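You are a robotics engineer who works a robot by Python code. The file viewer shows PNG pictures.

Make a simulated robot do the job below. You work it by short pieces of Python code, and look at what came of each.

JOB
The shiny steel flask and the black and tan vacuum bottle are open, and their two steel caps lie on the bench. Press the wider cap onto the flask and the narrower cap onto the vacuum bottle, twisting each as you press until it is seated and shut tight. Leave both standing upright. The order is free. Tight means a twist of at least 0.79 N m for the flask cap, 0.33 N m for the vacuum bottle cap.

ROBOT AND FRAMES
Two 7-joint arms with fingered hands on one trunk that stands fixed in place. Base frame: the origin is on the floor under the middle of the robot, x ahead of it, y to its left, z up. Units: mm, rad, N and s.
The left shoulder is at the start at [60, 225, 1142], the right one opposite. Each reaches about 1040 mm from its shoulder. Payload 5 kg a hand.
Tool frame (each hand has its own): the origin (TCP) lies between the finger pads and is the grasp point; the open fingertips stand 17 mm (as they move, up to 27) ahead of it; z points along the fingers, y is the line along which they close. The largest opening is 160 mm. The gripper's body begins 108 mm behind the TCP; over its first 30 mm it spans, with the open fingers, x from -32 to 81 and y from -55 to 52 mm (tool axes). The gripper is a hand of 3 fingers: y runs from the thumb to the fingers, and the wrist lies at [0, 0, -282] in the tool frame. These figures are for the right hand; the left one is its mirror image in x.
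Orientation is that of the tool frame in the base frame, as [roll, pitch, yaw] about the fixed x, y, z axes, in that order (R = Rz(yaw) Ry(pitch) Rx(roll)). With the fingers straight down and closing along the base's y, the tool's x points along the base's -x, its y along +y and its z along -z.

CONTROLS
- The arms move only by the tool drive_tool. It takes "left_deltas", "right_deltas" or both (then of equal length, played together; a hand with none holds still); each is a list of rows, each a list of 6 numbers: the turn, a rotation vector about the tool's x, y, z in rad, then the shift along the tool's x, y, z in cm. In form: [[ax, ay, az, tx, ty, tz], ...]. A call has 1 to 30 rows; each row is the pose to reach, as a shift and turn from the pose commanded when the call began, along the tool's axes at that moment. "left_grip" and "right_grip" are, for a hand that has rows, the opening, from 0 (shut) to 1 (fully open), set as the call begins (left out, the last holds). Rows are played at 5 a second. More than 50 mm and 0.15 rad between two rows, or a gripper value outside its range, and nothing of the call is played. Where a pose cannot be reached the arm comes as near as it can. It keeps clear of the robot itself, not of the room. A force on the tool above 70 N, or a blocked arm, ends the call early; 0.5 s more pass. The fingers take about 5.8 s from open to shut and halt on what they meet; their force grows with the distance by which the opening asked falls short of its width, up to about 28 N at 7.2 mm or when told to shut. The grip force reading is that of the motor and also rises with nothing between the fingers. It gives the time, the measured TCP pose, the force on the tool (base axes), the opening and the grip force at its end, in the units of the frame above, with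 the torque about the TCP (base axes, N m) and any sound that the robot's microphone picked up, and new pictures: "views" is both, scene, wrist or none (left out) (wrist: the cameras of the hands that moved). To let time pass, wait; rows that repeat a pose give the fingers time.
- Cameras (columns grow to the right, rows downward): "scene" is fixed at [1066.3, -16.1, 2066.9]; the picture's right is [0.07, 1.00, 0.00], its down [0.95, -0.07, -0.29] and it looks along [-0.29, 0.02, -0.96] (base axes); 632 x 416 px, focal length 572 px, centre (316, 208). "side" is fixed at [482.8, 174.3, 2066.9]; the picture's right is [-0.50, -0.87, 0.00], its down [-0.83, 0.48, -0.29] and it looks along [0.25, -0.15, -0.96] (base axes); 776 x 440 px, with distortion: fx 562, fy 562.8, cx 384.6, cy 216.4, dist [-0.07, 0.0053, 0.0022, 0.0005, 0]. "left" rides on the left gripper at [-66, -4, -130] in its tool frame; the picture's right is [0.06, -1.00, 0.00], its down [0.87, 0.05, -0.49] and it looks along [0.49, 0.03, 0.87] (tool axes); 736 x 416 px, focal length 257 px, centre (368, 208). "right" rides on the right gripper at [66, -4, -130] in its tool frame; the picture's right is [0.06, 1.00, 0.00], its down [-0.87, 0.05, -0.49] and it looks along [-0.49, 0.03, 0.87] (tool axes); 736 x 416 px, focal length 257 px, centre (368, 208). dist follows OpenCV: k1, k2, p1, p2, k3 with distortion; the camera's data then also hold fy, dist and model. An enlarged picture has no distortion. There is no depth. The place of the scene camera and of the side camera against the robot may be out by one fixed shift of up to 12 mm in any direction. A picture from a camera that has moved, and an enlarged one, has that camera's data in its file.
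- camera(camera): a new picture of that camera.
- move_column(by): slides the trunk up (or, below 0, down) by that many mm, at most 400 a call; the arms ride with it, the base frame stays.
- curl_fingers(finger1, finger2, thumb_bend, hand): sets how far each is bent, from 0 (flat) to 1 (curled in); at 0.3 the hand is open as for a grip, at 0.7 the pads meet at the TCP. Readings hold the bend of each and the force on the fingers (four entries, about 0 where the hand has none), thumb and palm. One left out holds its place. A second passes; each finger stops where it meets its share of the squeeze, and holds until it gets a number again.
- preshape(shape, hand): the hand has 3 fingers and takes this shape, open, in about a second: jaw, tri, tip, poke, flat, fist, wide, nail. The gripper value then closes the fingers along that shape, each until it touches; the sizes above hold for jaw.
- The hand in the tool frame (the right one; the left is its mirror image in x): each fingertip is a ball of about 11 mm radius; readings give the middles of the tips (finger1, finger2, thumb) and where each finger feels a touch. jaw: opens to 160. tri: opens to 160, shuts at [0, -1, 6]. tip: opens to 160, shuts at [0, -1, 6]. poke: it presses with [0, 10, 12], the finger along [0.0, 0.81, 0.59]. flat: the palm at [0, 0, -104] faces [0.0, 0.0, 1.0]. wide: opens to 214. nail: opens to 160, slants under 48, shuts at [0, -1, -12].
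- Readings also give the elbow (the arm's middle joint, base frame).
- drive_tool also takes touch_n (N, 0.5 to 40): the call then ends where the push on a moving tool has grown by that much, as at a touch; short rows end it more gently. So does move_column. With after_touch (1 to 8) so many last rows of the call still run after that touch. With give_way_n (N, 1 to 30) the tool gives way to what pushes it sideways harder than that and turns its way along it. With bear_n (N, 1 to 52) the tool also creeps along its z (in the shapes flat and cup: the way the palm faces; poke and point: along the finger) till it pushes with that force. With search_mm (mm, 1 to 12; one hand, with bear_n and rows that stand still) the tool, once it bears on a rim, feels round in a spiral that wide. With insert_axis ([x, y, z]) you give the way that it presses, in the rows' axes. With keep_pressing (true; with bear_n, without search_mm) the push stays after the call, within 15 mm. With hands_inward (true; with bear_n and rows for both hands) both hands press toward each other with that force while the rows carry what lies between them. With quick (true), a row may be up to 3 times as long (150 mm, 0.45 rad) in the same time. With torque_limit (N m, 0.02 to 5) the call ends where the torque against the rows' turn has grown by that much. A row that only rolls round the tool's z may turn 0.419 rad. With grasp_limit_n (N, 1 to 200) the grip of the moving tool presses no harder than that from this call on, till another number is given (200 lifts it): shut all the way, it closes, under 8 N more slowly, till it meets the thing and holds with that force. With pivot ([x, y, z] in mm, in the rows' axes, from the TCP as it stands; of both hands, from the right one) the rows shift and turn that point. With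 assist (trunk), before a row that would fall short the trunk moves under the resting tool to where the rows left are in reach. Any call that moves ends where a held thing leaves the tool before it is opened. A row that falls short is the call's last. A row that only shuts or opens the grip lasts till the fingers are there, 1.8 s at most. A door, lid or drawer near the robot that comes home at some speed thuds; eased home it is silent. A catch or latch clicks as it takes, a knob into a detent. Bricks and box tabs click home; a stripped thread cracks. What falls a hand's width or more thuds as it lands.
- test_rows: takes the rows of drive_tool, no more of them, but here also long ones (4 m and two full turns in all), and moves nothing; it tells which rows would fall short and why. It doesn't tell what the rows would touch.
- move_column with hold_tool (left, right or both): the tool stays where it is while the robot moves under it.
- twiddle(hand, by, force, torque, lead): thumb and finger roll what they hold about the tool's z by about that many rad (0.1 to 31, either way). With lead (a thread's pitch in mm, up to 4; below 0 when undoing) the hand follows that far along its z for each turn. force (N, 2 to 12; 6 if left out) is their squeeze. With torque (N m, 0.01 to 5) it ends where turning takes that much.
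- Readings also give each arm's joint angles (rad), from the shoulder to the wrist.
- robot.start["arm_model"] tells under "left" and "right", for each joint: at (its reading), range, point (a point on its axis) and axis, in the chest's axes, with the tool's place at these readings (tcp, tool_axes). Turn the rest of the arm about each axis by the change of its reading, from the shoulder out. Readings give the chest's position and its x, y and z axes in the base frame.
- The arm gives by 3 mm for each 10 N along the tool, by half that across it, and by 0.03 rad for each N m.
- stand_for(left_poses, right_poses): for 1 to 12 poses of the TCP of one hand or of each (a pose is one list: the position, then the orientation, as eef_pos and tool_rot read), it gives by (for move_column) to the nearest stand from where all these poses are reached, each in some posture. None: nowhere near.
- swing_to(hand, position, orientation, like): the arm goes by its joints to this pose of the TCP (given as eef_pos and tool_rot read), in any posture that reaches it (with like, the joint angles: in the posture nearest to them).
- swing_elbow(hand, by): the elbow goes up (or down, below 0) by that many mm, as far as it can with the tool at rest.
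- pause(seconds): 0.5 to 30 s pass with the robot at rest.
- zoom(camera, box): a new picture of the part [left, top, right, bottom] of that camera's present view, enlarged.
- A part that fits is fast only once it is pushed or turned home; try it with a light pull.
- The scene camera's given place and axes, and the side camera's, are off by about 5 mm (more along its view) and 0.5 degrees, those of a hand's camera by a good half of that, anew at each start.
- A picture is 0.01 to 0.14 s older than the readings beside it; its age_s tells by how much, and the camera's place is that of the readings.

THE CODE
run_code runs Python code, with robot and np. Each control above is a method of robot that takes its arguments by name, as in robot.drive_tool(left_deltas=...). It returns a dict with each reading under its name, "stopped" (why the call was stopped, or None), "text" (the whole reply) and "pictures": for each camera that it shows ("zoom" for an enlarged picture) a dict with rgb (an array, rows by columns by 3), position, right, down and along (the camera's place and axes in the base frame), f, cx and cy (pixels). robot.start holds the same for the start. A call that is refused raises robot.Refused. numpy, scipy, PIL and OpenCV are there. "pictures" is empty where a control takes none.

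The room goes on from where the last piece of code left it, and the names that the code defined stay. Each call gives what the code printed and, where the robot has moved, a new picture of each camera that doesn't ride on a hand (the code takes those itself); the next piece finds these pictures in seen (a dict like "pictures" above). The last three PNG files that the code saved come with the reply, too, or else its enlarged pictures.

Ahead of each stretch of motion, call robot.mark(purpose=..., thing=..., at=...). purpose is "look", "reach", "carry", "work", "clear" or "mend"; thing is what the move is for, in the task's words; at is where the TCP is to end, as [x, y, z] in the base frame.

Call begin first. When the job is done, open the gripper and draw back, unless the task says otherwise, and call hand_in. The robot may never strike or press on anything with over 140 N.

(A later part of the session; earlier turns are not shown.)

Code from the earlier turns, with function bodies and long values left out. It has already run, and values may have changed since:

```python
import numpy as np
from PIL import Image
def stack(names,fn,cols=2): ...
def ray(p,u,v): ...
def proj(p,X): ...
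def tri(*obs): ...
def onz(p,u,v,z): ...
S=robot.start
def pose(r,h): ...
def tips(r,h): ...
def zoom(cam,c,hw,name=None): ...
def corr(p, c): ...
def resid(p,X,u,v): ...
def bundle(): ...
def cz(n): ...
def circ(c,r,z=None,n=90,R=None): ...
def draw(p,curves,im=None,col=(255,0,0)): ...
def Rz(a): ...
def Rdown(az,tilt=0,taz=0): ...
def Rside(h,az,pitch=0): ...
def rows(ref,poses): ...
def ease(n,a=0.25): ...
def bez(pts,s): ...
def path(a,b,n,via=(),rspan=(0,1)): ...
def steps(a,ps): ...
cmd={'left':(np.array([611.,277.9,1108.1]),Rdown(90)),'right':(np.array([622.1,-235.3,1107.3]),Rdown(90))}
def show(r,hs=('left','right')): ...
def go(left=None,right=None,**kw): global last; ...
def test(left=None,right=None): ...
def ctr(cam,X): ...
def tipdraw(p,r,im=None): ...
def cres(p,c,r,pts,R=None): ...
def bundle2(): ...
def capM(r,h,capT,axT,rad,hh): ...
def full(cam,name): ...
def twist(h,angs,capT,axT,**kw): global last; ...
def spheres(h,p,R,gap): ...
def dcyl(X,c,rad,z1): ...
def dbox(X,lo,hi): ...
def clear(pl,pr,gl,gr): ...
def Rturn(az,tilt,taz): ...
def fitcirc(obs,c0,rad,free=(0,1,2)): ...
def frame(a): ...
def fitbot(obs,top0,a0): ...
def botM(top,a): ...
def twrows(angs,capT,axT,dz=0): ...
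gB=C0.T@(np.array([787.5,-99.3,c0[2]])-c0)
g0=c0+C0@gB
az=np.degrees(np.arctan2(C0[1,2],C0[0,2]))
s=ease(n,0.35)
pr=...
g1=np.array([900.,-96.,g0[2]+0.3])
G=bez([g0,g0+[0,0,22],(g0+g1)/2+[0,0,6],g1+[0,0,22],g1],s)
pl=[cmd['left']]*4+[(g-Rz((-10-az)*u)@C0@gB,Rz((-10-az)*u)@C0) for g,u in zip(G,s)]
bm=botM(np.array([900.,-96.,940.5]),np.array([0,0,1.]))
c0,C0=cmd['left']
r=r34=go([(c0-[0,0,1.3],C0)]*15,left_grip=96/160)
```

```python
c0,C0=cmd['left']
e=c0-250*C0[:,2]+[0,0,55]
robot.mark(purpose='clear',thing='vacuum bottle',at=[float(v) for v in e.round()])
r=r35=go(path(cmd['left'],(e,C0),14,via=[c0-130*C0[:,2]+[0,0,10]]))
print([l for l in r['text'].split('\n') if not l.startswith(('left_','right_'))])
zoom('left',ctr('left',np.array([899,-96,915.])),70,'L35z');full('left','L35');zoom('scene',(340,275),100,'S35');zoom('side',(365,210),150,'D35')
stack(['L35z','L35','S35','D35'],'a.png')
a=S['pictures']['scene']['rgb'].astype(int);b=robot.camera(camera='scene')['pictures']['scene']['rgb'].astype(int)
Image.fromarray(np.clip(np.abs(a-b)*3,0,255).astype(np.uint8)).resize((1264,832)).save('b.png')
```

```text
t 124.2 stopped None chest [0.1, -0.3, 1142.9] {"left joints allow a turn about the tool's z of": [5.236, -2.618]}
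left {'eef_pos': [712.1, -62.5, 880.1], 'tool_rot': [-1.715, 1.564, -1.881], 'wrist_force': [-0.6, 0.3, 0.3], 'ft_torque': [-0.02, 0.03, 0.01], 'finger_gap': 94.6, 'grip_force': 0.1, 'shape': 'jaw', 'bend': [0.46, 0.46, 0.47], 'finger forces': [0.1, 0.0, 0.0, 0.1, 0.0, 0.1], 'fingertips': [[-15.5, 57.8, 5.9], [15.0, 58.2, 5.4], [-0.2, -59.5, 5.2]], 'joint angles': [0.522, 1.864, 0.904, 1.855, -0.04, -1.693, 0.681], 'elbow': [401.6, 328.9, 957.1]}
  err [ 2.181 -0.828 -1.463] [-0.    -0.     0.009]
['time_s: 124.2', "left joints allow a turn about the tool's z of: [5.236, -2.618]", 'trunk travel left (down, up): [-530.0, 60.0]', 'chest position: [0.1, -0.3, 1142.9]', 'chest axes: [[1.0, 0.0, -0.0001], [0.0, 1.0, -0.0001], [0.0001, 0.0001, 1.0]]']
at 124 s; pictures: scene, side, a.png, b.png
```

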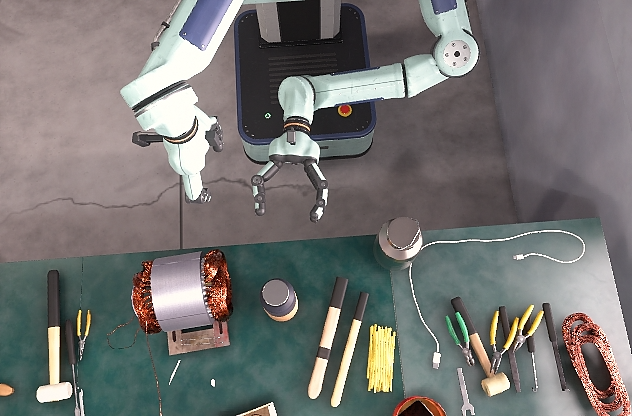

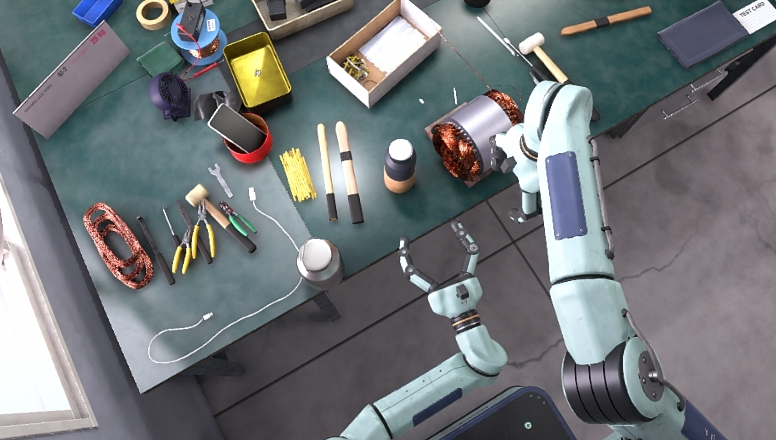

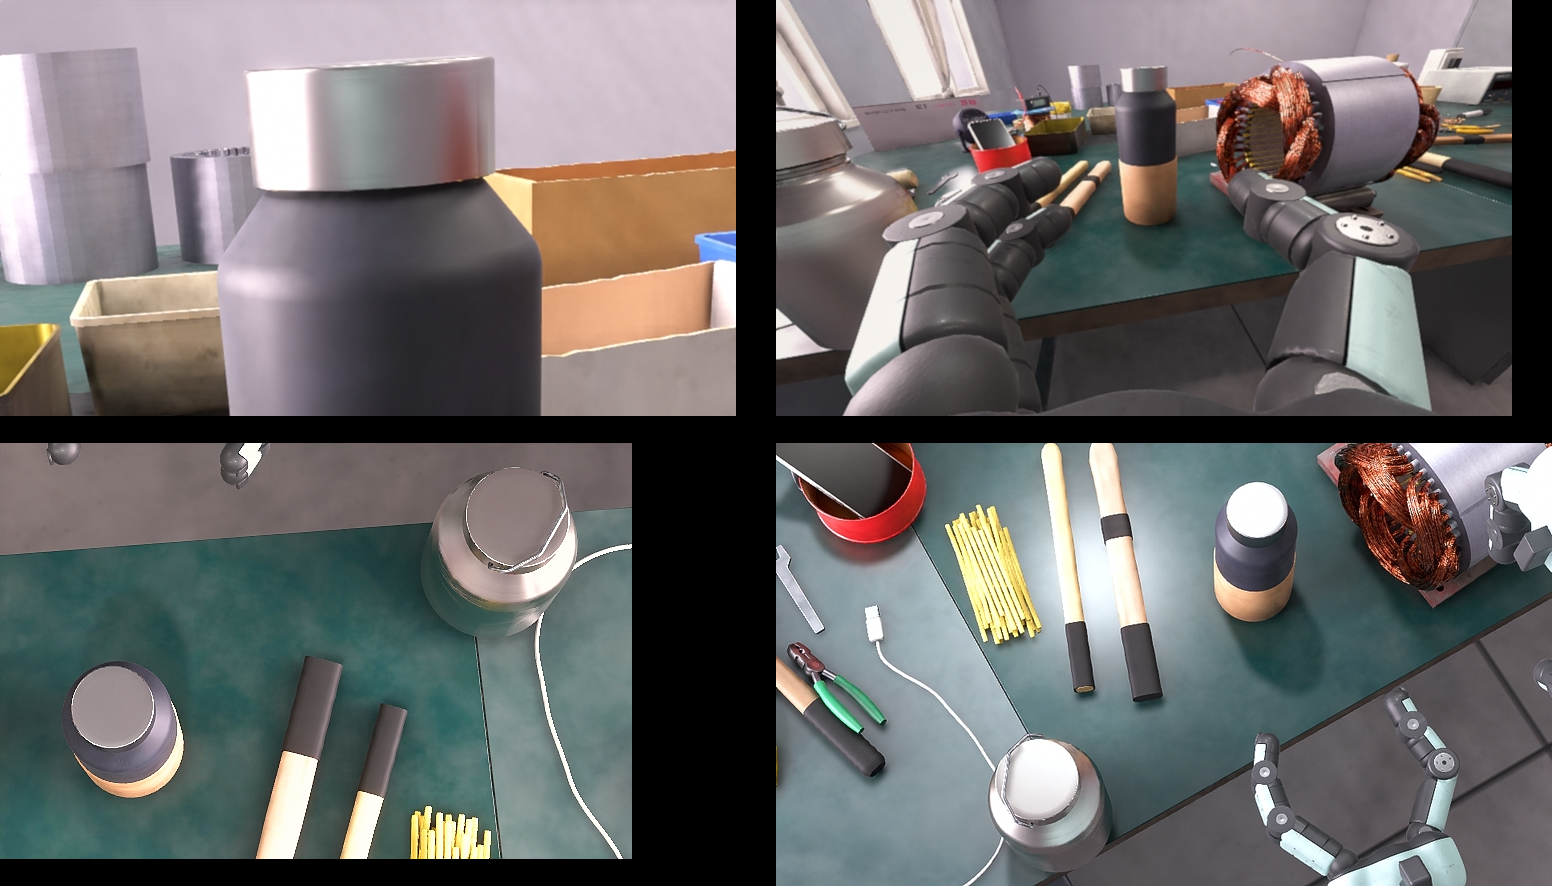

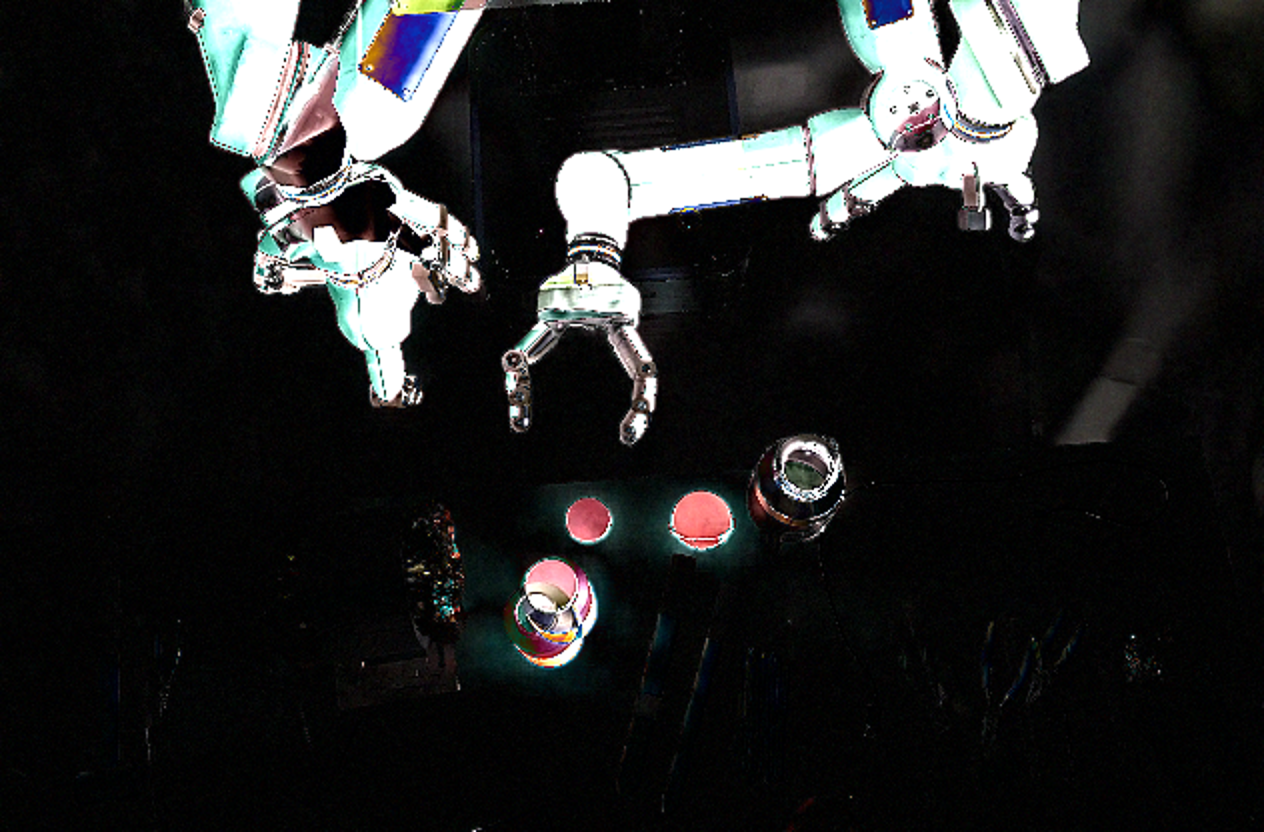

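Request:
hand_in()

```text
Handed in.
```

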